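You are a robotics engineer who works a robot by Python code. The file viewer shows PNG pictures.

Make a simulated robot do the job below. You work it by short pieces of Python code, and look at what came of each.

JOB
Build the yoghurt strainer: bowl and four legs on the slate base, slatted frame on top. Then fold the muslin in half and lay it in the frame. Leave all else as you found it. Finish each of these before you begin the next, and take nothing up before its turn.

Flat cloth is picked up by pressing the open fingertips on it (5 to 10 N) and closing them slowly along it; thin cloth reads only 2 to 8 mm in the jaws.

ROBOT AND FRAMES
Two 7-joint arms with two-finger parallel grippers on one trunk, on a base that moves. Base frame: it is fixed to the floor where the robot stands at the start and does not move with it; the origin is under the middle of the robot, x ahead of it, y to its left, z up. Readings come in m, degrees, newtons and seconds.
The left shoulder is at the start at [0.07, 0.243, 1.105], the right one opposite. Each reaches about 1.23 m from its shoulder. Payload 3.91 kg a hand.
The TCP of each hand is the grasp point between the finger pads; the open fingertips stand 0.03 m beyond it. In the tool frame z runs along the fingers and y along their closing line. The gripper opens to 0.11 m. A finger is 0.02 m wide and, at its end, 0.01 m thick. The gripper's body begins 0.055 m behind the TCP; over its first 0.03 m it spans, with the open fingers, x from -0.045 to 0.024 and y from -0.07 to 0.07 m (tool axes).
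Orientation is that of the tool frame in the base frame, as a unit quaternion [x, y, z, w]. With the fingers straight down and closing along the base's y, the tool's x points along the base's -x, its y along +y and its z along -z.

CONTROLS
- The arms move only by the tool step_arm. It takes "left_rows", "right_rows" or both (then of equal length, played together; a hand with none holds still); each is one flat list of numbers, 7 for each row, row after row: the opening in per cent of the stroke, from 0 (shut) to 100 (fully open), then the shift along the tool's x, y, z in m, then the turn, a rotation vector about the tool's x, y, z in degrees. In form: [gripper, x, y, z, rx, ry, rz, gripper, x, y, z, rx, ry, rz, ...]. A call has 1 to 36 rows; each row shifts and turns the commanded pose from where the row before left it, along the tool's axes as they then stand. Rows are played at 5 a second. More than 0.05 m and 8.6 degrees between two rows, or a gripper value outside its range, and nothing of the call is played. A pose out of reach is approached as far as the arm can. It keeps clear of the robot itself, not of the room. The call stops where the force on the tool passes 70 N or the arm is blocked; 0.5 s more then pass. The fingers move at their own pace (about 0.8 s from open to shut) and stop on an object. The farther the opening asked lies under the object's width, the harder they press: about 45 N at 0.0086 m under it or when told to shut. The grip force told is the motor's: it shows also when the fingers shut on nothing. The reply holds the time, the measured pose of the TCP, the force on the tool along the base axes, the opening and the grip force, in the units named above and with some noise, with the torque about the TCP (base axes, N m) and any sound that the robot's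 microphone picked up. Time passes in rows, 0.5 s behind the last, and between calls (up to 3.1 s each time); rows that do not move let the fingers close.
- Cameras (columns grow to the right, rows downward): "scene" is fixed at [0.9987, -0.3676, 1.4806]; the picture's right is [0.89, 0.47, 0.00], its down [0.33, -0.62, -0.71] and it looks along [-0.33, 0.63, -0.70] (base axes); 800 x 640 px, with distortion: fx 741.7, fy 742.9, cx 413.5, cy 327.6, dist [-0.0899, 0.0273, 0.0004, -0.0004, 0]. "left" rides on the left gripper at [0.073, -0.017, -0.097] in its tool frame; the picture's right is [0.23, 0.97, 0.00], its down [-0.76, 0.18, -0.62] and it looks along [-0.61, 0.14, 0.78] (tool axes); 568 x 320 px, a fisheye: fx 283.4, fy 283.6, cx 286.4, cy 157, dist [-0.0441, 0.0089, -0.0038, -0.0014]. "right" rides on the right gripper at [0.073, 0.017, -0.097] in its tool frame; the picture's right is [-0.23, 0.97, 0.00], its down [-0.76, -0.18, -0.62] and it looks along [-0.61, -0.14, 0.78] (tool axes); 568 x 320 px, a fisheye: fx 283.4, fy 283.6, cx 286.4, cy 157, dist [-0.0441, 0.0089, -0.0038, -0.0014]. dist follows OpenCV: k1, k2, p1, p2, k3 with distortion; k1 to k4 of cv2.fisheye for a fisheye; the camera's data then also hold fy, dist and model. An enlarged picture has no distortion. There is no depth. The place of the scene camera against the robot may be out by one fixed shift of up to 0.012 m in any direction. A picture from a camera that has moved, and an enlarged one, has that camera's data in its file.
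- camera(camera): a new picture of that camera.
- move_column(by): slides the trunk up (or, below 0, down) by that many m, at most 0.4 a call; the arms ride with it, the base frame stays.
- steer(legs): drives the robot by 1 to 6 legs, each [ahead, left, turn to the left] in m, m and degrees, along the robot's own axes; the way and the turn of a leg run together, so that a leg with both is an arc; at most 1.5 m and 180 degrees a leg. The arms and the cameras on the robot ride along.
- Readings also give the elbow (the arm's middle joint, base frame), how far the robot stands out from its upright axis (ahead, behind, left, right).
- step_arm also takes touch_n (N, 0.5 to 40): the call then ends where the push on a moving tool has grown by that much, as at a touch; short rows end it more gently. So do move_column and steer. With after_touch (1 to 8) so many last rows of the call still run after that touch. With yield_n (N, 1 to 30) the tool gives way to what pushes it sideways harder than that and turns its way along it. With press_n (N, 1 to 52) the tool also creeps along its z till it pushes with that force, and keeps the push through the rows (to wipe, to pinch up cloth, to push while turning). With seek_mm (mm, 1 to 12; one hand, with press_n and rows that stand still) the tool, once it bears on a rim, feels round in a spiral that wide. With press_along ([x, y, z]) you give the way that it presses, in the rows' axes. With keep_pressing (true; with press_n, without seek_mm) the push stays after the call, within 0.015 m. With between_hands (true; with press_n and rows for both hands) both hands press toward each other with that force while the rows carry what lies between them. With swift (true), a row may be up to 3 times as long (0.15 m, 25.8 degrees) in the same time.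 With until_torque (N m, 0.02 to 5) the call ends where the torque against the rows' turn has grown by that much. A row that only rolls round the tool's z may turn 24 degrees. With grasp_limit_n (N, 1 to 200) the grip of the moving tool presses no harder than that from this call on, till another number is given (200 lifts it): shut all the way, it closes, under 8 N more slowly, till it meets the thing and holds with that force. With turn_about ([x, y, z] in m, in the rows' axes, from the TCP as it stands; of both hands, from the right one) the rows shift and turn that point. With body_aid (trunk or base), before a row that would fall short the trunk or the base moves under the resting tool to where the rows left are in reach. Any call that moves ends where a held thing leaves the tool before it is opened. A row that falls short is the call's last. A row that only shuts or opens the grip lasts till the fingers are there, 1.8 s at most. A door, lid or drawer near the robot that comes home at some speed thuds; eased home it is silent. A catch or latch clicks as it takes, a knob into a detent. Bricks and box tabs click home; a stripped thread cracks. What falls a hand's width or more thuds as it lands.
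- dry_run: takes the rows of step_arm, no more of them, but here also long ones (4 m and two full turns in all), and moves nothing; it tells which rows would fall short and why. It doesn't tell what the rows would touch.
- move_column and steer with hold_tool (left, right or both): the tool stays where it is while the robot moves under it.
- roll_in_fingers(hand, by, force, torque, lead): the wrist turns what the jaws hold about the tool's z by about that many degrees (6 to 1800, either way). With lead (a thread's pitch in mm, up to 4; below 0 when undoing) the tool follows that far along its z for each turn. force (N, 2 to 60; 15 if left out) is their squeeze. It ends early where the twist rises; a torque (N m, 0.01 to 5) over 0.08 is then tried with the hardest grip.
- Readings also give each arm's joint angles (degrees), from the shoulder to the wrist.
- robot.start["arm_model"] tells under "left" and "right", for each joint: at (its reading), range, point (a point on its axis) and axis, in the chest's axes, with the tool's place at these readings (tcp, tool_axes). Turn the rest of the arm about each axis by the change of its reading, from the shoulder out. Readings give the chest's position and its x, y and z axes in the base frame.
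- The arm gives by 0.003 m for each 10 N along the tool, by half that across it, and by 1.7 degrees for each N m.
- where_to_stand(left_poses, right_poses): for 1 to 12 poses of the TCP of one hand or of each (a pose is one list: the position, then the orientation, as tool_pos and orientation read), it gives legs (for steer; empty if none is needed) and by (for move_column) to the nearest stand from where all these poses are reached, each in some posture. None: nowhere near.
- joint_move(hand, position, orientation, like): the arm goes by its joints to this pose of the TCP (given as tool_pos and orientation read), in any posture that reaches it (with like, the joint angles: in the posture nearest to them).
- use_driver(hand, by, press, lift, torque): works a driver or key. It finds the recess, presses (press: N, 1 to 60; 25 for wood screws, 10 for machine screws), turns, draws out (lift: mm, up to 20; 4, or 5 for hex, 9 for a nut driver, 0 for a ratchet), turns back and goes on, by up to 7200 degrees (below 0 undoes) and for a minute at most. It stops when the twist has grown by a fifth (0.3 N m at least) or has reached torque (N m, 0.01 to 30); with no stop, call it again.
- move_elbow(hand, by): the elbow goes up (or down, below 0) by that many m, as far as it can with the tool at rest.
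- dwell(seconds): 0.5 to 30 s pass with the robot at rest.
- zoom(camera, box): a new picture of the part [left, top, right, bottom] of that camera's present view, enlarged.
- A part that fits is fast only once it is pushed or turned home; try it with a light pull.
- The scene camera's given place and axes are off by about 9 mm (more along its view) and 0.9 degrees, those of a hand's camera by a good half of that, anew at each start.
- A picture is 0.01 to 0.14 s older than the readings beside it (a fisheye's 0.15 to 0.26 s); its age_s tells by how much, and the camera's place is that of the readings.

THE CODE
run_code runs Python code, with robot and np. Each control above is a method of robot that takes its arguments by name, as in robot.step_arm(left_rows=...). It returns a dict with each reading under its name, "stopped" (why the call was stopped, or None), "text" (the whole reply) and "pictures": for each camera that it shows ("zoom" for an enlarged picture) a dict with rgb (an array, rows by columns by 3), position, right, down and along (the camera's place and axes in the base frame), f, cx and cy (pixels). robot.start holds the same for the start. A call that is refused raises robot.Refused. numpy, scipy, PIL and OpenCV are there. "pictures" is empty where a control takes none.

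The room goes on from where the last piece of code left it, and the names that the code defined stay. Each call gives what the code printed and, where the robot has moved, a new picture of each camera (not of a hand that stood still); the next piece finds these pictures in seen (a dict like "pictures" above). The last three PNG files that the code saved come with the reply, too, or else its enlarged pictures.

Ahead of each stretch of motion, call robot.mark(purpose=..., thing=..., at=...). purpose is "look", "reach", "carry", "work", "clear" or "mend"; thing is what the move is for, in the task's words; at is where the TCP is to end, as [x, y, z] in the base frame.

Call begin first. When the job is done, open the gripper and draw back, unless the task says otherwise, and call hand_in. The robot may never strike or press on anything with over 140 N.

Request:
begin()

```text
The code runs in /workdir/runs/start0.
t: 0.0
left_tool_pos: [0.7532, 0.4127, 1.0066]
left_orientation: [0.0, 1.0, 0.0, -0.001]
left_wrist_force: [0.1, 1.1, -0.1]
left_moment: [0.05, 0.0, 0.02]
left_width: 0.11
left_grasp_force: 0.1
left_joint angles: [65.5, 56.2, -45.7, 103.8, 81.2, -115.3, 40.3]
left_elbow: [0.3764, 0.6805, 0.9918]
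right_tool_pos: [0.6213, -0.162, 1.0189]
right_orientation: [0.0, 1.0, -0.001, 0.0]
right_wrist_force: [-0.3, 0.1, -0.5]
right_moment: [0.0, -0.03, 0.04]
right_width: 0.1101
right_grasp_force: 0.1
right_joint angles: [72.4, 43.6, -55.4, 123.9, -89.0, 115.3, -103.5]
right_elbow: [0.4701, -0.5901, 0.9987]
trunk travel left (down, up): [-0.55, 0.39]
robot x, y, heading: [-0.0025, -0.0002, 0.0]
stands out: [0.821, 0.27, 0.777, 0.687]
chest position: [0.0115, 0.001, 1.1039]
chest axes: [[1.0, 0.0, -0.0092], [0.0, 1.0, -0.0012], [0.0092, 0.0012, 1.0]]
at 0 s; pictures: scene, right, left
```

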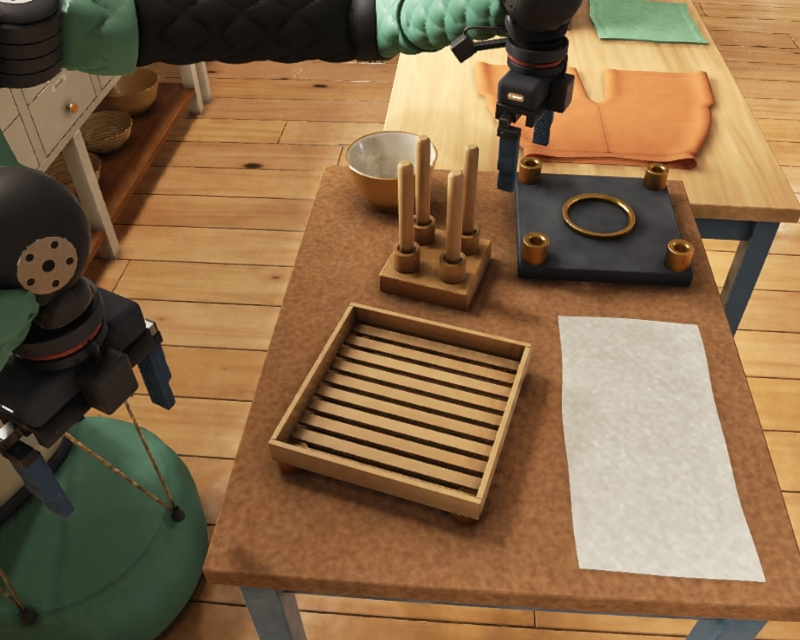

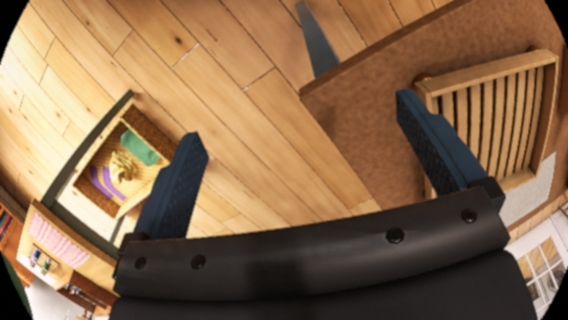

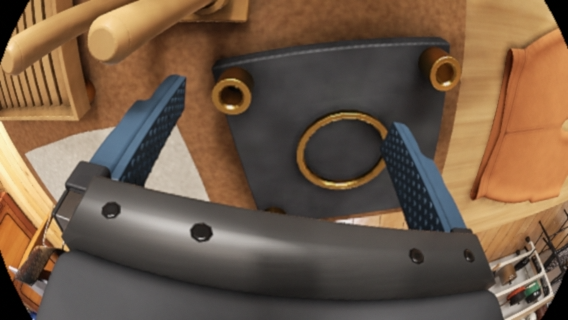

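```python
import numpy as np, cv2
from PIL import Image
s=robot.start
print(s.keys())
for k,v in s['pictures'].items():
    print(k,{a:(b if a!='rgb' else b.shape) for a,b in v.items()})
print(s['arm_model'])
z1=robot.zoom(camera='scene',box=[330,110,530,320])
z2=robot.zoom(camera='scene',box=[495,130,715,306])
z3=robot.zoom(camera='scene',box=[255,285,555,540])
for z in (z1,z2,z3):
    print({a:(b if a!='rgb' else b.shape) for a,b in z['pictures']['zoom'].items()})
print(z1['text'])
```

```text
dict_keys(['stopped', 'text', 't', 'left_tool_pos', 'left_orientation', 'left_wrist_force', 'left_moment', 'left_width', 'left_grasp_force', 'left_joint angles', 'left_elbow', 'right_tool_pos', 'right_orientation', 'right_wrist_force', 'right_moment', 'right_width', 'right_grasp_force', 'right_joint angles', 'right_elbow', 'trunk travel left (down, up)', 'robot x, y, heading', 'stands out', 'chest position', 'chest axes', 'pictures', 'arm_model'])
scene {'position': array([ 0.9987, -0.3676,  1.4806]), 'right': array([0.8851, 0.4654, 0.    ]), 'down': array([ 0.3255, -0.6191, -0.7147]), 'along': array([-0.3326,  0.6326, -0.6994]), 'f': 741.7, 'cx': 413.5, 'cy': 327.6, 'fy': 742.9, 'dist': array([-0.0899,  0.0273,  0.0004, -0.0004,  0.    ]), 'model': 'radial', 'age_s': 0.046, 'rgb': (640, 800, 3)}
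right {'position': array([ 0.5465, -0.144 ,  1.1179]), 'right': array([ 0.2262,  0.974 , -0.0037]), 'down': array([ 0.7616, -0.1745,  0.6241]), 'along': array([ 0.6073, -0.144 , -0.7814]), 'f': 283.4, 'cx': 286.4, 'cy': 157.0, 'fy': 283.6, 'dist': array([-0.0441,  0.0089, -0.0038, -0.0014]), 'model': 'fisheye', 'age_s': 0.244, 'rgb': (320, 568, 3)}
left {'position': array([0.6811, 0.3958, 1.1043]), 'right': array([-2.278e-01,  9.738e-01,  9.000e-04]), 'down': array([0.7625, 0.1778, 0.622 ]), 'along': array([ 0.6055,  0.1423, -0.783 ]), 'f': 283.4, 'cx': 286.4, 'cy': 157.0, 'fy': 283.6, 'dist': array([-0.0441,  0.0089, -0.0038, -0.0014]), 'model': 'fisheye', 'age_s': 0.229, 'rgb': (320, 568, 3)}
{'left': {'at': [65.47, 56.15, -45.72, 103.79, 81.22, -115.28, 40.33], 'range': [[-66.0, 170.0], [-23.0, 147.0], [-147.0, 147.0], [2.0, 144.0], [-164.0, 164.0], [-115.0, 115.0], [-172.0, 172.0]], 'point': [[0.0598, 0.1545, 0.0015], [0.0598, 0.2411, 0.0016], [0.1424, 0.3759, -0.035], [0.3657, 0.6756, -0.1057], [0.5003, 0.6084, -0.0404], [0.7318, 0.4096, 0.1081], [0.7328, 0.4097, 0.0532]], 'axis': [[0.0, -1.0, -0.0012], [0.4068, -0.0011, 0.9135], [-0.5088, -0.8308, 0.2256], [0.2384, -0.3877, -0.8904], [-0.6821, 0.5858, -0.4377], [-0.6468, -0.7625, -0.0126], [-0.0171, -0.002, 0.9999]], 'slides': [False, False, False, False, False, False, False], 'tcp': [0.7351, 0.41, -0.0818], 'tool_axes': [[-0.9999, -0.0004, -0.0171], [-0.0004, 1.0, 0.002], [0.0171, 0.002, -0.9999]]}, 'right': {'at': [72.42, 43.58, -55.42, 123.86, -88.97, 115.3, -103.46], 'range': [[-66.0, 170.0], [-23.0, 147.0], [-147.0, 147.0], [2.0, 144.0], [-164.0, 164.0], [-115.0, 115.0], [-172.0, 172.0]], 'point': [[0.0598, -0.1572, 0.0011], [0.0598, -0.2439, 0.001], [0.1722, -0.3557, -0.0336], [0.4607, -0.5944, -0.1003], [0.5291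, -0.463, -0.0301], [0.598, -0.1646, 0.1165], [0.599, -0.1646, 0.0615]], 'axis': [[0.0, -1.0, -0.0012], [-0.2932, 0.0012, -0.9561], [0.6926, -0.6891, -0.2133], [-0.1327, -0.4123, 0.9013], [0.203, 0.8788, 0.4319], [-0.9724, 0.2328, -0.0167], [0.0174, 0.0011, -0.9998]], 'slides': [False, False, False, False, False, False, False], 'tcp': [0.6013, -0.1644, -0.0735], 'tool_axes': [[-0.9998, 0.0, -0.0174], [0.0, 1.0, 0.0011], [0.0174, 0.0011, -0.9998]]}}
{'position': array([ 0.9987, -0.3676,  1.4806]), 'right': array([0.8851, 0.4654, 0.    ]), 'down': array([ 0.3255, -0.6191, -0.7147]), 'along': array([-0.3326,  0.6326, -0.6994]), 'f': 2239.7, 'cx': 349.3, 'cy': 662.7, 'age_s': 0.046, 'rgb': (640, 800, 3)}
{'position': array([ 0.9987, -0.3676,  1.4806]), 'right': array([0.8851, 0.4654, 0.    ]), 'down': array([ 0.3255, -0.6191, -0.7147]), 'along': array([-0.3326,  0.6326, -0.6994]), 'f': 2620.5, 'cx': -288.5, 'cy': 714.2, 'age_s': 0.046, 'rgb': (640, 800, 3)}
{'position': array([ 0.9987, -0.3676,  1.4806]), 'right': array([0.8851, 0.4654, 0.    ]), 'down': array([ 0.3255, -0.6191, -0.7147]), 'along': array([-0.3326,  0.6326, -0.6994]), 'f': 1846.6, 'cx': 421.3, 'cy': 106.1, 'age_s': 0.046, 'rgb': (640, 800, 3)}
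3.02 times; it has an f, cx and cy of its own
at 0 s; pictures: 002_zoom.png, 003_zoom.png, 004_zoom.png
```

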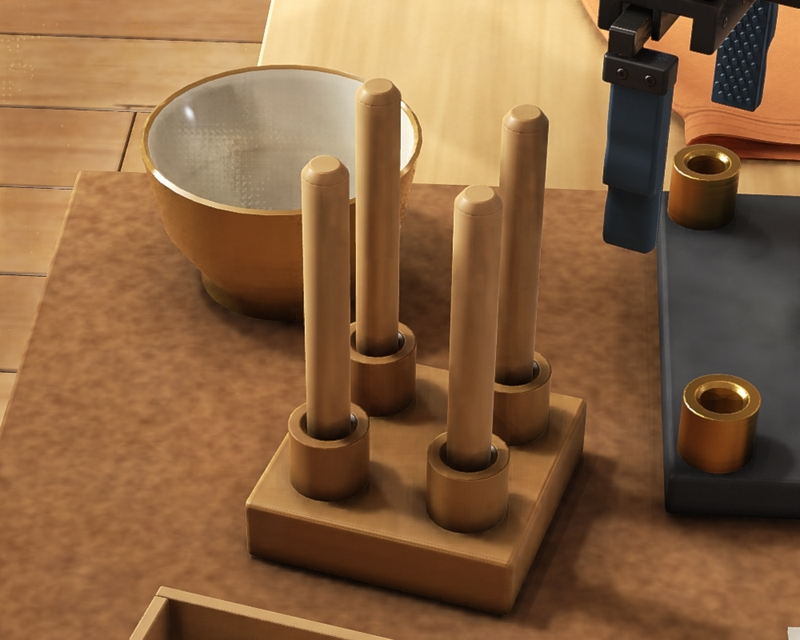

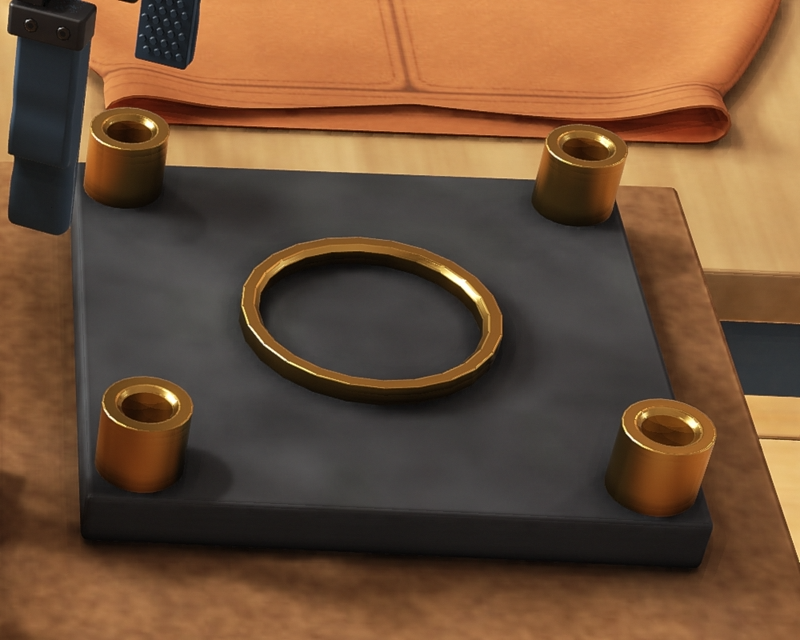

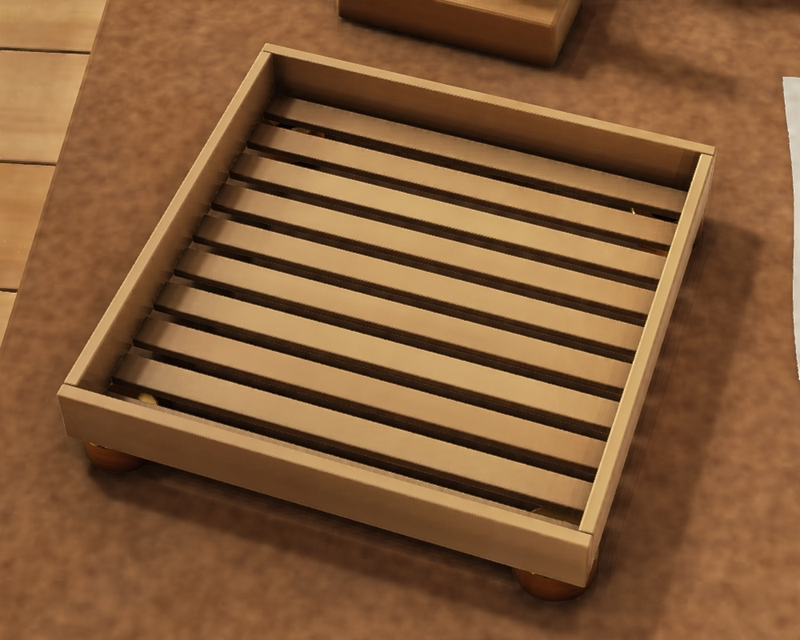

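```python
z4=robot.zoom(camera='scene',box=[385,205,495,293])
z5=robot.zoom(camera='left',box=[190,20,480,230])
z6=robot.zoom(camera='left',box=[0,0,260,160])
for z in (z4,z5,z6):
    print({a:(b if a!='rgb' else b.shape) for a,b in z['pictures']['zoom'].items()})
```

```text
{'position': array([ 0.9987, -0.3676,  1.4806]), 'right': array([0.8851, 0.4654, 0.    ]), 'down': array([ 0.3255, -0.6191, -0.7147]), 'along': array([-0.3326,  0.6326, -0.6994]), 'f': 5374.9, 'cx': 206.9, 'cy': 890.1, 'age_s': 0.046, 'rgb': (640, 800, 3)}
{'position': array([0.6811, 0.3958, 1.1043]), 'right': array([-2.278e-01,  9.738e-01,  9.000e-04]), 'down': array([0.7625, 0.1778, 0.622 ]), 'along': array([ 0.6055,  0.1423, -0.783 ]), 'f': 421.8, 'cx': 165.8, 'cy': 357.1, 'age_s': 0.229, 'rgb': (568, 568, 3)}
{'position': array([0.6811, 0.3958, 1.1043]), 'right': array([-2.278e-01,  9.738e-01,  9.000e-04]), 'down': array([0.7625, 0.1778, 0.622 ]), 'along': array([ 0.6055,  0.1423, -0.783 ]), 'f': 262.6, 'cx': 562.9, 'cy': 562.9, 'age_s': 0.229, 'rgb': (568, 568, 3)}
at 0 s; pictures: 005_zoom.png, 006_zoom.png, 007_zoom.png
```

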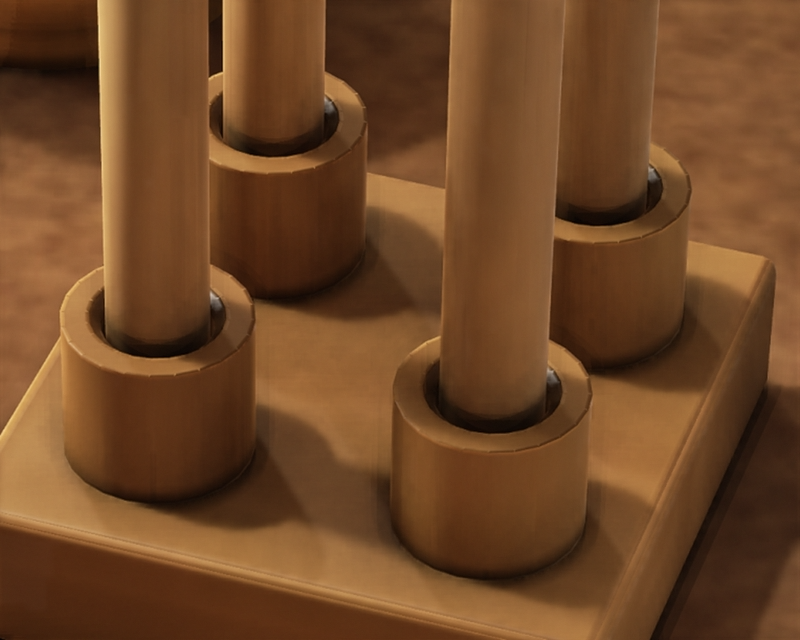

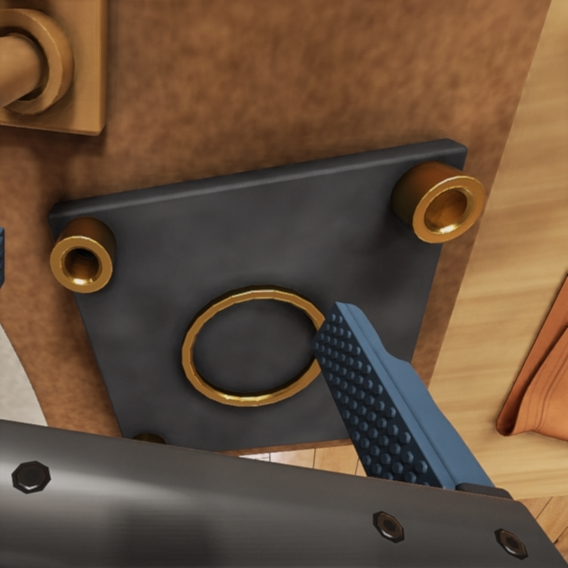

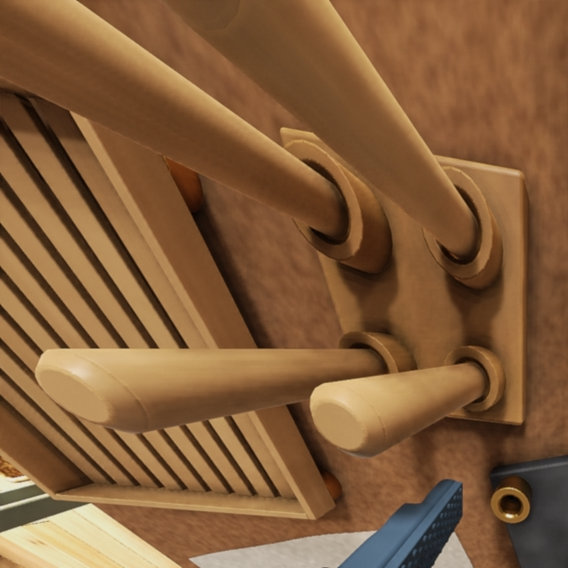

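```python
from scipy.spatial.transform import Rotation as Rot
def ray(p,uv):
    u,v=uv
    if 'dist' in p and p.get('model')=='fisheye':
        K=np.array([[p['f'],0,p['cx']],[0,p['fy'],p['cy']],[0,0,1]])
        xd=(u-p['cx'])/p['f']; yd=(v-p['cy'])/p['fy']; td=np.hypot(xd,yd); k=p['dist']; t=td
        for _ in range(30):
            f=t*(1+k[0]*t**2+k[1]*t**4+k[2]*t**6+k[3]*t**8)-td
            df=1+3*k[0]*t**2+5*k[1]*t**4+7*k[2]*t**6+9*k[3]*t**8
            t-=f/df
        d=np.array([np.sin(t)*xd/max(td,1e-9),np.sin(t)*yd/max(td,1e-9),np.cos(t)])
    elif 'dist' in p:
        K=np.array([[p['f'],0,p['cx']],[0,p['fy'],p['cy']],[0,0,1]])
        q=cv2.undistortPointsIter(np.array([[[u,v]]],float),K,np.array(p['dist']),None,None,(3,50,1e-9))[0,0]
        d=np.array([q[0],q[1],1])
    else:
        d=np.array([(u-p['cx'])/p['f'],(v-p['cy'])/p['f'],1])
    w=d[0]*np.array(p['right'])+d[1]*np.array(p['down'])+d[2]*np.array(p['along'])
    return np.array(p['position'],float),w/np.linalg.norm(w)
def proj(p,X):
    X=np.atleast_2d(np.array(X,float))-np.array(p['position'])
    c=np.stack([X@p['right'],X@p['down'],X@p['along']],1)
    if 'dist' in p and p.get('model')=='fisheye':
        r=np.hypot(c[:,0],c[:,1]); t=np.arctan2(r,c[:,2]); k=p['dist']
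        td=t*(1+k[0]*t**2+k[1]*t**4+k[2]*t**6+k[3]*t**8)
        return np.stack([p['f']*td*c[:,0]/r+p['cx'],p['fy']*td*c[:,1]/r+p['cy']],1)
    x=c[:,0]/c[:,2];y=c[:,1]/c[:,2]
    if 'dist' in p:
        k1,k2,p1,p2,k3=p['dist']; r2=x*x+y*y; g=1+k1*r2+k2*r2*r2+k3*r2**3
        x,y=x*g+2*p1*x*y+p2*(r2+2*x*x), y*g+p1*(r2+2*y*y)+2*p2*x*y
        return np.stack([p['f']*x+p['cx'],p['fy']*y+p['cy']],1)
    return np.stack([p['f']*x+p['cx'],p['f']*y+p['cy']],1)
def onz(p,uv,z):
    o,d=ray(p,uv); return o+d*(z-o[2])/d[2]
def tri(*obs):
    A=np.zeros((3,3));b=np.zeros(3);rs=[ray(p,uv) for p,uv in obs]
    for o,d in rs:
        M=np.eye(3)-np.outer(d,d);A+=M;b+=M@o
    X=np.linalg.solve(A,b)
    return X,[round(float(np.linalg.norm(np.cross(X-o,d))),4) for o,d in rs]
np.set_printoptions(precision=4,suppress=True)
Z=lambda z:z['pictures']['zoom']
S0=s['pictures']['scene'];L0=s['pictures']['left'];R0=s['pictures']['right']
print('sock near-left',tri((Z(z2),(147,403)),(Z(z5),(82,264))))
print('sock far-left',tri((Z(z2),(129,128)),(Z(z5),(449,209))))
print('ring',tri((Z(z2),(372,314)),(Z(z5),(256,347))))
print('leg top front right',tri((Z(z1),(479,194)),(Z(z6),(72,394))))
print('leg top back right',tri((Z(z1),(526,113)),(Z(z6),(337,421))))
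print('rack corner',tri((Z(z1),(585,400)),(Z(z6),(522,423))))
print('slate corner',tri((Z(z2),(84,500)),(Z(z5),(52,217))))
print('frame corner',tri((Z(z3),(714,148)),(Z(z6),(316,518))))
print('table corner',tri((S0,(204,568)),(R0,(300,95))))
print('frame corner',tri((S0,(270,443)),(R0,(421,82))))
print('frame corner',tri((S0,(352,302)),(R0,(558,58))))
```

```text
sock near-left (array([0.7874, 0.375 , 0.8991]), [0.0013, 0.0013])
sock far-left (array([0.7164, 0.5414, 0.9025]), [0.0025, 0.0025])
ring (array([0.8355, 0.4952, 0.8767]), [0.0008, 0.0008])
leg top front right (array([0.7137, 0.2809, 1.029 ]), [0.002, 0.002])
leg top back right (array([0.7053, 0.3416, 1.0288]), [0.0023, 0.0023])
rack corner (array([0.7276, 0.3738, 0.8763]), [0.0017, 0.0017])
slate corner (array([0.7775, 0.3516, 0.8673]), [0.0028, 0.0028])
frame corner (array([0.8463, 0.203 , 0.8908]), [0.0001, 0.0001])
table corner (array([ 0.6758, -0.1642,  0.8494]), [0.0038, 0.0038])
frame corner (array([ 0.6661, -0.0412,  0.8864]), [0.0, 0.0])
frame corner (array([0.6418, 0.1585, 0.9019]), [0.0013, 0.0013])
at 0 s; pictures: none, as the robot has not moved
```

```python
za=robot.zoom(camera='scene',box=[465,80,605,200])
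zb=robot.zoom(camera='scene',box=[-0,330,250,530])
zc=robot.zoom(camera='scene',box=[325,115,460,223])
def Rq(q): return Rot.from_quat(q).as_matrix()
for h,z in (('left',za),('right',zb)):
    P=np.array(s[h+'_tool_pos']);R=Rq(s[h+'_orientation'])
    for sy in (-1,1):
        for yy in (0.055,0.065):
            for xx in (-.01,.01):
                print(h,sy*yy,xx,proj(Z(z),P+R@np.array([xx,sy*yy,0.03])))
for n,uv in dict(c1=(204,568),c2=(327,167),c3=(683,181),m1=(558,316),m2=(698,324),m3=(765,581),m4=(578,568)).items():
    print(n,onz(S0,uv,0.848))
```

```text
left -0.055 -0.01 [[319.0829 587.1949]]
left -0.055 0.01 [[239.0205 564.4305]]
left -0.065 -0.01 [[302.8193 609.0214]]
left -0.065 0.01 [[222.3089 585.9327]]
left 0.055 -0.01 [[483.8251 366.1028]]
left 0.055 0.01 [[408.4008 346.4946]]
left 0.065 -0.01 [[497.6243 347.5837]]
left 0.065 0.01 [[422.5967 328.2293]]
right -0.055 -0.01 [[272.9693 556.3901]]
right -0.055 0.01 [[214.5898 523.9666]]
right -0.065 -0.01 [[242.295  587.9024]]
right -0.065 0.01 [[183.6197 554.7396]]
right 0.055 -0.01 [[569.7039 251.5493]]
right 0.055 0.01 [[514.6138 225.8523]]
right 0.065 -0.01 [[593.4596 227.1447]]
right 0.065 0.01 [[538.6665 201.9527]]
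c1 [ 0.674  -0.1674  0.848 ]
c2 [0.409 0.461 0.848]
c3 [0.9178 0.6887 0.848 ]
m1 [0.8474 0.3065 0.848 ]
m2 [1.0077 0.3748 0.848 ]
m3 [1.141 0.06  0.848]
m4 [ 0.9805 -0.0057  0.848 ]
at 0 s; pictures: 008_zoom.png, 009_zoom.png, 010_zoom.png
```

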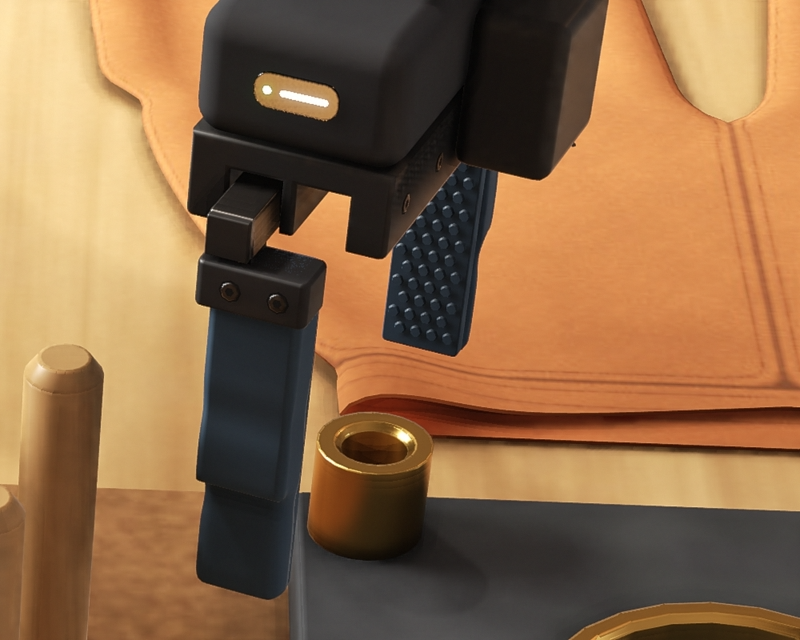

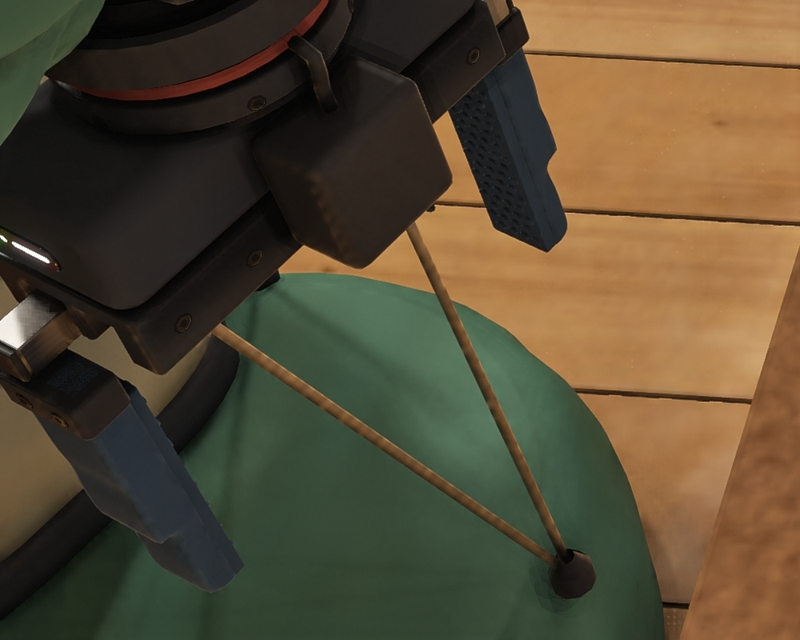

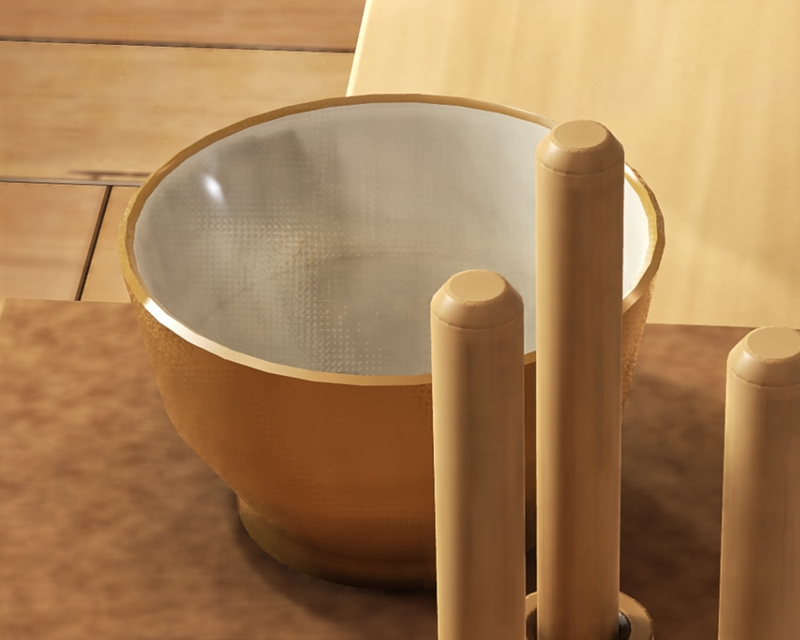

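```python
zl1=robot.zoom(camera='left',box=[120,50,220,150])
zl2=robot.zoom(camera='left',box=[350,100,450,200])
zr1=robot.zoom(camera='right',box=[140,110,240,210])
zr2=robot.zoom(camera='right',box=[365,65,465,165])
ims=[]
for h,z,sy in (('left',zl1,-1),('left',zl2,1),('right',zr1,-1),('right',zr2,1)):
    P=np.array(s[h+'_tool_pos']);R=Rq(s[h+'_orientation'])
    im=Z(z)['rgb'].copy()
    for yy in (0.055,0.065):
        for xx in (-.01,.01):
            uv=proj(Z(z),P+R@np.array([xx,sy*yy,0.03]))[0]
            print(h,sy*yy,xx,uv)
            cv2.circle(im,tuple(int(round(a)) for a in uv),3,(255,0,0) if yy<.06 else (0,255,0),-1)
    ims.append(im)
Image.fromarray(np.hstack(ims[:2])).save('a.png');Image.fromarray(np.hstack(ims[2:])).save('b.png')
```

```text
left -0.055 -0.01 [395.2131 379.6047]
left -0.055 0.01 [393.8982 227.8563]
left -0.065 -0.01 [311.3257 363.2064]
left -0.065 0.01 [302.2035 208.2823]
left 0.055 -0.01 [115.9854 288.9055]
left 0.055 0.01 [188.5884 155.3249]
left 0.065 -0.01 [189.0828 303.1947]
left 0.065 0.01 [266.942 172.051]
right -0.055 -0.01 [363.5    241.4325]
right -0.055 0.01 [288.2272 102.3283]
right -0.065 -0.01 [286.847  256.1593]
right -0.065 0.01 [206.1549 119.5352]
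right 0.055 -0.01 [104.7726 321.4095]
right 0.055 0.01 [105.3708 177.7577]
right 0.065 -0.01 [184.8349 306.0278]
right 0.065 0.01 [192.7239 159.4437]
at 0 s; pictures: a.png, b.png
```

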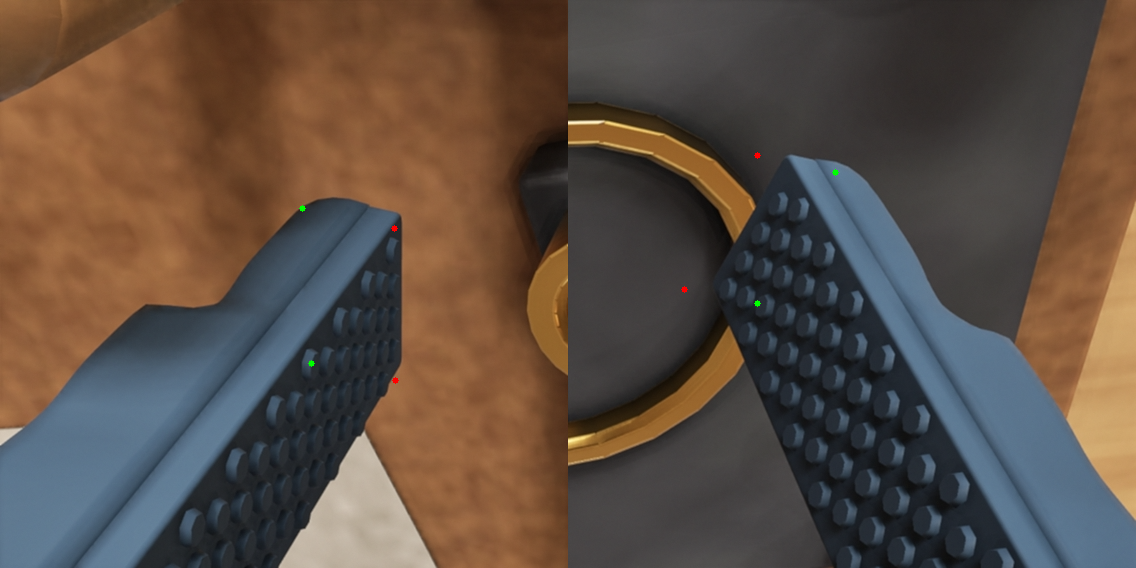

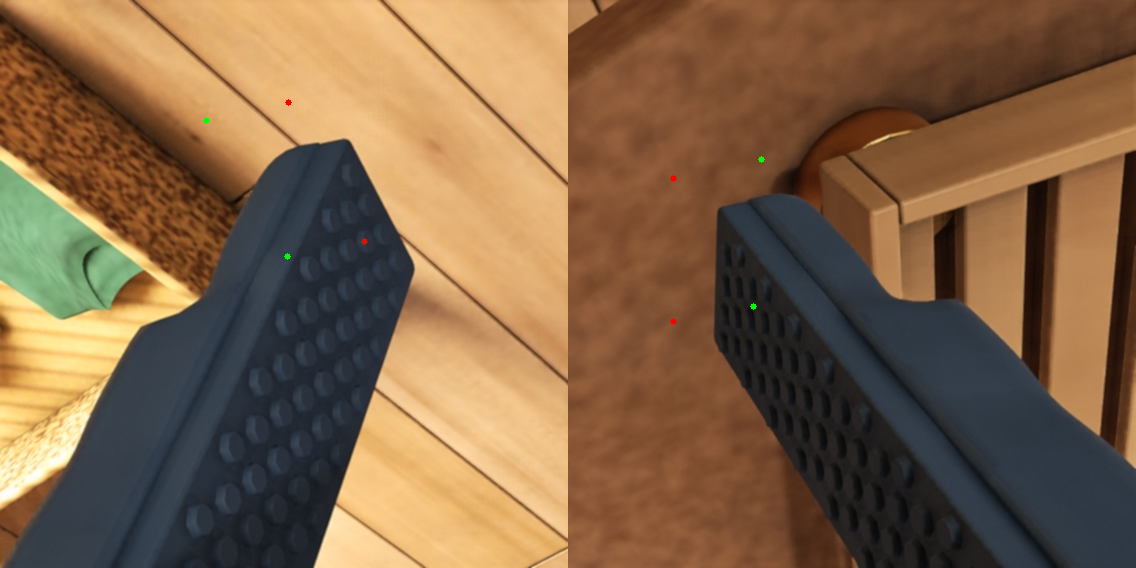

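```python
from scipy.optimize import least_squares
CAL={c:np.zeros(6) for c in ('scene','left','right')}
def corr(p,cam,cal=None):
    c=(CAL if cal is None else cal)[cam]
    R=np.stack([p['right'],p['down'],p['along']],1).astype(float)
    U,_,Vt=np.linalg.svd(R);R=U@Vt
    q=dict(p);q['position']=np.array(p['position'])+R@c[:3]
    R2=R@Rot.from_rotvec(c[3:]).as_matrix()
    q['right'],q['down'],q['along']=R2.T
    return q
OBS=[]  # (cam,pic,uv,name or ('tip',P,R,width,sx,sy),sigma in rad)
def addtip(cam,p,uv,st,h,sx,sy,sig=0.002):
    OBS.append((cam,p,np.array(uv,float),('tip',np.array(st[h+'_tool_pos']),Rq(st[h+'_orientation']),st[h+'_width'],sx,sy),sig))
def add(name,cam,p,uv,sig=None):
    OBS.append((cam,p,np.array(uv,float),name,sig or (0.001 if cam=='scene' else 0.003)))
addtip('left',Z(zl1),(401,214),s,'left',1,-1,.003);addtip('left',Z(zl1),(402,364),s,'left',-1,-1,.003)
addtip('left',Z(zl2),(790-568,154),s,'left',1,1,.003);addtip('left',Z(zl2),(717-568,286),s,'left',-1,1,.003)
addtip('right',Z(zr1),(347,138),s,'right',1,-1,.003);addtip('right',Z(zr1),(416,268),s,'right',-1,-1,.003)
addtip('right',Z(zr2),(718-568,208),s,'right',1,1,.003);addtip('right',Z(zr2),(715-568,345),s,'right',-1,1,.003)
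addtip('scene',Z(za),(383,340),s,'left',1,1,.001);addtip('scene',Z(za),(457,357),s,'left',-1,1,.001)
addtip('scene',Z(zb),(494,228),s,'right',1,1,.0015);addtip('scene',Z(zb),(548,253),s,'right',-1,1,.0015);addtip('scene',Z(zb),(244,566),s,'right',-1,-1,.0015)
add('sA','scene',Z(z2),(147,403));add('sA','left',Z(z5),(82,264))
add('sB','scene',Z(z2),(129,128));add('sB','left',Z(z5),(449,209))
add('ring','scene',Z(z2),(372,314));add('ring','left',Z(z5),(256,347),.005)
add('l2','scene',Z(z1),(479,194));add('l2','left',Z(z6),(72,394),.005)
add('l4','scene',Z(z1),(526,113));add('l4','left',Z(z6),(337,421),.005)
add('rack','scene',Z(z1),(585,400),.002);add('rack','left',Z(z6),(522,423),.005)
add('f_far_r','scene',Z(z3),(714,148));add('f_far_r','left',Z(z6),(316,518),.005)
add('f_near_r','scene',Z(z3),(590,546));add('f_near_r','left',Z(z6),(52,497),.005)
add('tab','scene',S0,(204,568),.003);add('tab','right',R0,(300,95),.006)
add('f_near_l','scene',Z(z3),(58,394));add('f_near_l','right',Z(zr2),(821-568,164))
add('f_far_l','scene',Z(z3),(266,44));add('f_far_l','right',R0,(559,57),.008)
PT={}
def solve(extra=None,verbose=True):
    global CAL,PT,TIP
    names=sorted({o[3] for o in OBS if isinstance(o[3],str)})
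    x0=[*CAL['scene'],*CAL['left'],*CAL['right'],0,0,0]
    for n in names:
        x0+=list(PT[n] if n in PT else tri(*[(corr(o[1],o[0]),o[2]) for o in OBS if o[3]==n and isinstance(o[3],str)])[0])
    loc=[]
    for cam,p,uv,n,sig in OBS:
        o,d=ray(p,uv);R=np.stack([p['right'],p['down'],p['along']],1).astype(float);U,_,Vt=np.linalg.svd(R);R=U@Vt
        dl=R.T@d; e1=np.cross([0,1,0],dl);e1/=np.linalg.norm(e1);e2=np.cross(dl,e1)
        loc.append((o,R,e1,e2))
    def res(x,full=False):
        cal={'scene':x[:6],'left':x[6:12],'right':x[12:18]};tp=x[18:21]
        Rc={c:Rot.from_rotvec(cal[c][3:]).as_matrix() for c in cal}
        pts={n:x[21+3*i:24+3*i] for i,n in enumerate(names)}
        r=[]
        for (cam,p,uv,n,sig),(o,R,e1,e2) in zip(OBS,loc):
            X=pts[n] if isinstance(n,str) else n[1]+n[2]@np.array([n[4]*(.0095+tp[0]),n[5]*(n[3]/2+.0005+tp[1]),.03+tp[2]])
            v=Rc[cam].T@(R.T@(X-o)-cal[cam][:3]);v/=np.linalg.norm(v)
            r+=[v@e1/sig,v@e2/sig]
        r+=list(x[:3]/.006)+list(x[3:6]/.009)+list(x[6:9]/.003)+list(x[9:12]/.005)+list(x[12:15]/.003)+list(x[15:18]/.005)+list(tp/.0007)
        if extra: r+=list(extra(pts))
        return np.array(r)
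    o=least_squares(res,np.array(x0),x_scale=.001,loss='soft_l1',f_scale=2)
    x=o.x;CAL={'scene':x[:6],'left':x[6:12],'right':x[12:18]};TIP=x[18:21]
    PT={n:x[21+3*i:24+3*i] for i,n in enumerate(names)}
    if verbose:
        for c in CAL: print(c,CAL[c][:3],np.degrees(CAL[c][3:]))
        print('tip',TIP)
        for n in names: print(n,PT[n])
        r=res(x)
        print([(o_[0][0],o_[3] if isinstance(o_[3],str) else 'tip',np.round(r[2*i:2*i+2],1).tolist()) for i,o_ in enumerate(OBS) if np.abs(r[2*i:2*i+2]).max()>1.3])
def ex(p):
    fz=[p[n][2] for n in ('f_far_r','f_near_r','f_near_l','f_far_l')]
    return [(p['sA'][2]-p['sB'][2])/.0003,(p['l2'][2]-p['l4'][2])/.0003]+[(a-np.mean(fz))/.0005 for a in fz]
solve(ex)
```

```text
scene [0.0042 0.0057 0.0047] [0.3351 0.0135 0.6312]
left [-0.0037  0.0002  0.0028] [-0.1588  0.4739 -0.1626]
right [-0.0069 -0.0031 -0.0034] [-0.0975  0.3225  0.3125]
tip [ 0.0002  0.0001 -0.0002]
f_far_l [0.6364 0.1743 0.8874]
f_far_r [0.8498 0.2042 0.8875]
f_near_l [ 0.6659 -0.041   0.8869]
f_near_r [ 0.8821 -0.008   0.8873]
l2 [0.7183 0.2814 1.0278]
l4 [0.7101 0.3408 1.0278]
rack [0.7319 0.3731 0.8761]
ring [0.8408 0.4964 0.8736]
sA [0.7917 0.3744 0.8977]
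sB [0.7208 0.5446 0.8977]
tab [ 0.6745 -0.1642  0.8464]
[('l', 'ring', [0.6, 1.5]), ('s', 'f_near_l', [-3.4, 0.7]), ('r', 'f_near_l', [10.5, 2.9]), ('r', 'f_far_l', [-0.1, -1.9])]
at 0 s; pictures: none, as the robot has not moved
```

```python
for i,o in enumerate(OBS):
    if isinstance(o[3],str) and o[3]=='f_near_l' and o[0]=='right': OBS[i]=(o[0],o[1],np.array([872-568.,210]),o[3],o[4])
solve(ex)
C=lambda z:corr(Z(z),'scene')
S=corr(S0,'scene')
zs=PT['sA'][2]
SK={n:onz(C(z2),uv,zs) for n,uv in dict(A=(147,403),B=(129,128),C=(586,146),D=(669,427)).items()}
print(SK)
k='ABCD'
for i in range(4): 
    d=SK[k[(i+1)%4]]-SK[k[i]];print(k[i],np.linalg.norm(d),np.degrees(np.arctan2(d[1],d[0])))
print('centre',np.mean(list(SK.values()),0))
zl=PT['l2'][2]
LG={n:onz(C(z1),uv,zl) for n,uv in dict(l1=(325,163),l2=(479,194),l3=(378,87),l4=(526,113)).items()}
print(LG)
def fitcirc(P):
    P=np.array(P)[:,:2];A=np.c_[2*P,np.ones(len(P))];c=np.linalg.lstsq(A,(P**2).sum(1),rcond=None)[0]
    r=np.sqrt(c[2]+c[0]**2+c[1]**2);return c[:2],r,np.std(np.linalg.norm(P-c[:2],axis=1))
rim=[(119,240),(135,195),(175,156),(250,117),(345,96),(400,93),(480,103),(550,120),(640,178),(665,235),(650,280),(530,365),(400,386),(300,380),(200,349),(140,305)]
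foot=[(238,512),(255,547),(300,573),(370,587),(430,589)]
for z in (.91,.92,.93,.94): print(z,fitcirc([onz(C(zc),u,z) for u in rim]))
zt=.846
print('foot',fitcirc([onz(C(zc),u,zt) for u in foot]))
ro=[(242,303),(262,262),(330,238),(400,241),(470,272),(502,322),(485,362),(420,386),(340,383),(270,352)]
ri=[(259,303),(277,270),(335,251),(395,253),(455,279),(484,322),(470,355),(415,377),(345,373),(282,345)]
print('ring',fitcirc([onz(C(z2),u,PT['ring'][2]) for u in ro]),fitcirc([onz(C(z2),u,PT['ring'][2]) for u in ri]))
for n,uv in dict(m1=(558,316),m2=(698,324),m3=(765,581),m4=(578,568),c1=(204,568),c2=(327,167),c3=(683,181)).items(): print(n,onz(S,uv,zt))
# heights of vertical edges
def vh(p,top,bot,ztop):
    X=onz(p,top,ztop);o,d=ray(p,bot);t=((X-o)[:2]@d[:2])/(d[:2]@d[:2]);return o+t*d,X
print('slate edge',vh(C(z2),(711,525),(700,568),.867))
print('rack edge',vh(C(z1),(514,566),(510,613),PT['rack'][2]))
print('frame edge',vh(C(z3),(590,546),(586,587),PT['f_near_r'][2]))
print('leg dia',np.linalg.norm(onz(C(z1),(454,215),zl-.007)-onz(C(z1),(502,215),zl-.007)))
print('sock od, id',np.linalg.norm(onz(C(z2),(101,403),zs)-onz(C(z2),(193,403),zs)),np.linalg.norm(onz(C(z2),(121,405),zs)-onz(C(z2),(174,405),zs)))
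```

```text
scene [0.004  0.0023 0.0042] [0.1182 0.0751 0.3847]
left [-0.0028 -0.0002  0.0025] [-0.3624  0.1668 -0.3756]
right [-0.0062 -0.0027 -0.0032] [0.1184 0.0548 0.1306]
tip [ 0.0002  0.0001 -0.0001]
f_far_l [0.6395 0.1704 0.8917]
f_far_r [0.8509 0.2025 0.8916]
f_near_l [ 0.6717 -0.042   0.8917]
f_near_r [ 0.8837 -0.0091  0.8917]
l2 [0.7181 0.2814 1.0283]
l4 [0.7098 0.3411 1.0283]
rack [0.7323 0.3726 0.8768]
ring [0.841  0.4957 0.8749]
sA [0.7919 0.3741 0.8986]
sB [0.7209 0.5432 0.8986]
tab [ 0.6746 -0.1643  0.8448]
[('l', 'ring', [0.6, 1.8])]
{'A': array([0.7922, 0.374 , 0.8986]), 'B': array([0.7206, 0.5436, 0.8986]), 'C': array([0.8901, 0.615 , 0.8986]), 'D': array([0.9619, 0.4453, 0.8986])}
A 0.18413256423671936 112.90427402263579
B 0.18395102202789526 22.824117727802832
C 0.1842397085310021 -67.07851952097737
D 0.18400653190045474 -157.20921804115974
centre [0.8412 0.4945 0.8986]
{'l1': array([0.6581, 0.2745, 1.0283]), 'l2': array([0.7179, 0.2814, 1.0283]), 'l3': array([0.6508, 0.3324, 1.0283]), 'l4': array([0.71  , 0.3409, 1.0283])}
0.91 (array([0.5377, 0.454 ]), np.float64(0.06754189656810214), np.float64(0.0005317344538064135))
0.92 (array([0.5459, 0.4395]), np.float64(0.06634854583357183), np.float64(0.0005223396080400275))
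0.93 (array([0.5541, 0.425 ]), np.float64(0.06515519509903425), np.float64(0.0005129447622736684))
0.94 (array([0.5623, 0.4106]), np.float64(0.06396184436450417), np.float64(0.0005035499165072909))
foot (array([0.5467, 0.4377]), np.float64(0.04111645778335496), np.float64(0.0005759471325536019))
ring (array([0.8403, 0.4998]), np.float64(0.05037519669504658), np.float64(0.0005781865082188305)) (array([0.8407, 0.4984]), np.float64(0.04301630130513957), np.float64(0.0003684158004439268))
m1 [0.8517 0.3084 0.846 ]
m2 [1.0119 0.3747 0.846 ]
m3 [1.1428 0.0602 0.846 ]
m4 [ 0.9827 -0.0039  0.846 ]
c1 [ 0.6759 -0.1629  0.846 ]
c2 [0.4138 0.4674 0.846 ]
c3 [0.9241 0.6884 0.846 ]
slate edge (array([0.9872, 0.4393, 0.847 ]), array([0.986 , 0.4393, 0.867 ]))
rack edge (array([0.7492, 0.2595, 0.851 ]), array([0.7496, 0.2597, 0.8768]))
frame edge (array([ 0.884 , -0.0089,  0.8638]), array([ 0.8839, -0.009 ,  0.8917]))
leg dia 0.017550704744204088
sock od, id 0.03300627341933228 0.018997531390832642
at 0 s; pictures: none, as the robot has not moved
```

```python
from scipy.spatial.transform import Slerp
from scipy.interpolate import PchipInterpolator
TH=np.radians(22.8);EU=np.array([np.cos(TH),np.sin(TH),0]);EV=np.array([-np.sin(TH),np.cos(TH),0]);EZ=np.array([0,0,1.])
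def W(u,v,z): return u*EU+v*EV+z*EZ
def UV(X): X=np.array(X);return np.array([X@EU,X@EV,X[2]])
RD=np.diag([-1.,1,-1])
def Rz(a): return Rot.from_euler('z',a,degrees=True).as_matrix()
def Rax(ax,a): return Rot.from_rotvec(np.array(ax,float)/np.linalg.norm(ax)*np.radians(a)).as_matrix()
def down(yaw): return Rz(yaw)@RD
ST=s
def pose(h,st=None):
    st=st or ST;return np.array(st[h+'_tool_pos']),Rq(st[h+'_orientation'])
def rows_from(P0,R0,seq):
    out=[]
    for P,R,g in seq:
        out+=[float(np.clip(g,0,100))]+list(map(float,R0.T@(P-P0)))+list(map(float,np.degrees(Rot.from_matrix(R0.T@R).as_rotvec())))
        P0,R0=P,R
    return out
def stance_tf(u,v,hd,dz):
    # maps world poses to the equivalent poses for the robot as it stands now
    x,y,h=ST['robot x, y, heading'];B=W(u,v,0);Rr=Rz(h-hd)
    return lambda P,R:(Rr@(P-B)+np.array([x,y,-dz]),Rr@R)
def dry(Ls=None,Rs=None):
    kw={}
    if Ls: kw['left_rows']=rows_from(*pose('left'),Ls)
    if Rs: kw['right_rows']=rows_from(*pose('right'),Rs)
    return robot.dry_run(**kw)['text']
T=22.8
for (u,v,hd,dz) in [(0.15,-0.05,T,0.2),(0.2,-0.2,T+10,0.2),(0.22,-0.4,T+25,0.2)]:
    f=stance_tf(u,v,hd,dz)
    Ls=[];Rs=[]
    for vv,zz in [(-.36,1.0),(-.36,.88),(-.21,1.03),(-.05,.89)]:
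        Ls.append((*f(W(.92,vv,zz),down(T)),30));Rs.append((*f(W(1.06,vv,zz),down(T+179)),30))
    print((u,v,hd,dz),dry(Ls,Rs))
for n,X in {**SK,**LG}.items(): print(n,UV(X))
```

```text
(0.15, -0.05, 22.8, 0.2) left hand would fall short: row 1, 2, 3 (row 1: the arm would meet the other arm; short by 0.18 m and 0.0 degrees; another posture of the arm reaches the last pose; with body_aid the robot looks for a place from which the rows are in reach)
right hand would fall short: row 1, 2, 3, 4 (row 1: joint 7 at its end (1 is at the shoulder); short by 0.27 m and 123.0 degrees; another posture of the arm reaches the last pose; with body_aid the robot looks for a place from which the rows are in reach)
(0.2, -0.2, 32.8, 0.2) left hand would fall short: row 1, 2, 3 (row 1: the arm would meet the other arm; short by 0.171 m and 2.0 degrees; another posture of the arm reaches the last pose; with body_aid the robot looks for a place from which the rows are in reach)
right hand would fall short: row 1, 2, 3, 4 (row 1: joint 7 at its end (1 is at the shoulder); short by 0.218 m and 112.0 degrees; another posture of the arm reaches the last pose; with body_aid the robot looks for a place from which the rows are in reach)
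(0.22, -0.4, 47.8, 0.2) left hand would fall short: row 1, 2, 3 (row 1: the arm would meet the other arm; short by 0.136 m and 5.0 degrees; another posture of the arm reaches the last pose; with body_aid the robot looks for a place from which the rows are in reach)
right hand would fall short: row 1, 2, 3, 4 (row 1: joint 7 at its end (1 is at the shoulder); short by 0.196 m and 97.0 degrees; another posture of the arm reaches the last pose; with body_aid the robot looks for a place from which the rows are in reach)
A [0.8753 0.0378 0.8986]
B [0.8749 0.2219 0.8986]
C [1.0589 0.222  0.8986]
D [1.0593 0.0378 0.8986]
l1 [ 0.713  -0.002   1.0283]
l2 [ 0.7709 -0.0188  1.0283]
l3 [0.7287 0.0542 1.0283]
l4 [0.7866 0.0391 1.0283]
at 0 s; pictures: scene
```

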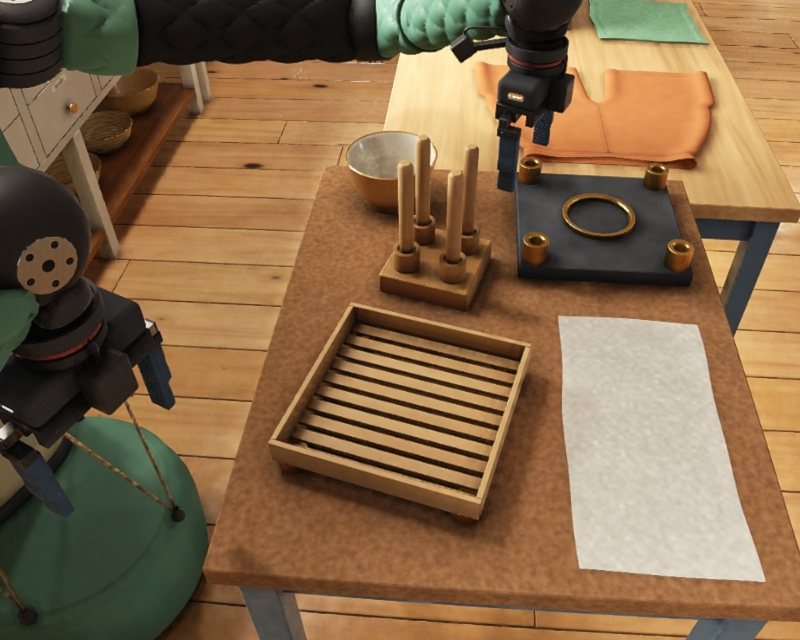

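```python
AM=s['arm_model']
def fk(h,q):
    m=AM[h];Rm=np.eye(3);t=np.zeros(3);pts=[]
    for i in range(7):
        p=np.array(m['point'][i]);pts.append(Rm@p+t)
        Ri=Rax(m['axis'][i],q[i]-m['at'][i])
        t=t+Rm@(p-Ri@p);Rm=Rm@Ri
    return Rm@np.array(m['tcp'])+t,Rm@np.array(m['tool_axes']).T,pts
for h in ('left','right'):
    P,R,pts=fk(h,s[h+'_joint angles']);CA=np.array(s['chest axes']).T
    print(h,CA@P+s['chest position'],s[h+'_tool_pos'],CA@pts[3]+s['chest position'])
for (u,v,hd,dz) in [(0.15,-0.05,T,0.2),(0.2,-0.1,T,0.25),(0.2,-0.2,T+10,0.2),(0.22,-0.4,T+25,0.2)]:
    f=stance_tf(u,v,hd,dz)
    Ls=[(*f(W(.85,0,1.1),down(T)),30),(*f(W(.85,-.1,1.1),down(T)),30)];Rs=[(*f(W(.95,-.45,1.1),down(T-90)),30),(*f(W(1.06,-.45,1.05),down(T-170)),30)]
    for vv,zz in [(-.36,1.0),(-.36,.88),(-.21,1.03),(-.05,.89)]:
        Ls.append((*f(W(.92,vv,zz),down(T)),30));Rs.append((*f(W(1.06,vv,zz),down(T-180)),30))
    print((u,v,hd,dz),dry(Ls,Rs))
```

```text
left [0.7457 0.4115 1.0154] [0.7532, 0.4127, 1.0066] [0.3759 0.6768 0.9944]
right [ 0.612  -0.1636  1.025 ] [0.6213, -0.162, 1.0189] [ 0.4711 -0.5937  1.    ]
(0.15, -0.05, 22.8, 0.2) left hand would fall short: row 3, 4 (row 3: the arm would meet the other arm; short by 0.006 m and 0.0 degrees; another posture of the arm reaches the last pose; with body_aid the robot looks for a place from which the rows are in reach)
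(0.2, -0.1, 22.8, 0.25) every row is in reach
(0.2, -0.2, 32.8, 0.2) every row is in reach
(0.22, -0.4, 47.8, 0.2) every row is in reach
at 0 s; pictures: scene
```

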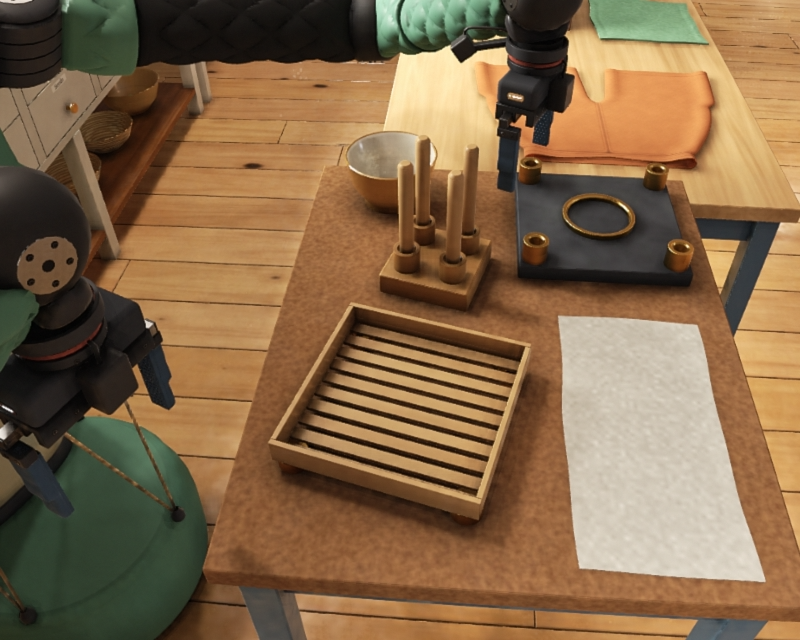

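```python
sil=[(121,265),(133,312),(146,362),(162,400),(180,436),(208,466),(237,493),(238,512),(657,280),(650,320),(640,360),(625,405)]
bc=np.array([.5467,.4382])
im=Z(zc)['rgb'].copy()
for u in sil: cv2.circle(im,u,2,(255,0,0),-1)
for z in np.arange(.848,.925,.005):
    r=min(np.linalg.norm(onz(C(zc),u,z)[:2]-bc) for u in sil)
    print(round(z,3),round(r,4))
Image.fromarray(im).save('a.png')
```

```text
0.848 0.0408
0.853 0.0413
0.858 0.043
0.863 0.0459
0.868 0.0497
0.873 0.053
0.878 0.0566
0.883 0.0585
0.888 0.06
0.893 0.0615
0.898 0.0627
0.903 0.0634
0.908 0.0638
0.913 0.0648
0.918 0.0655
0.923 0.0662
at 0 s; pictures: a.png
```

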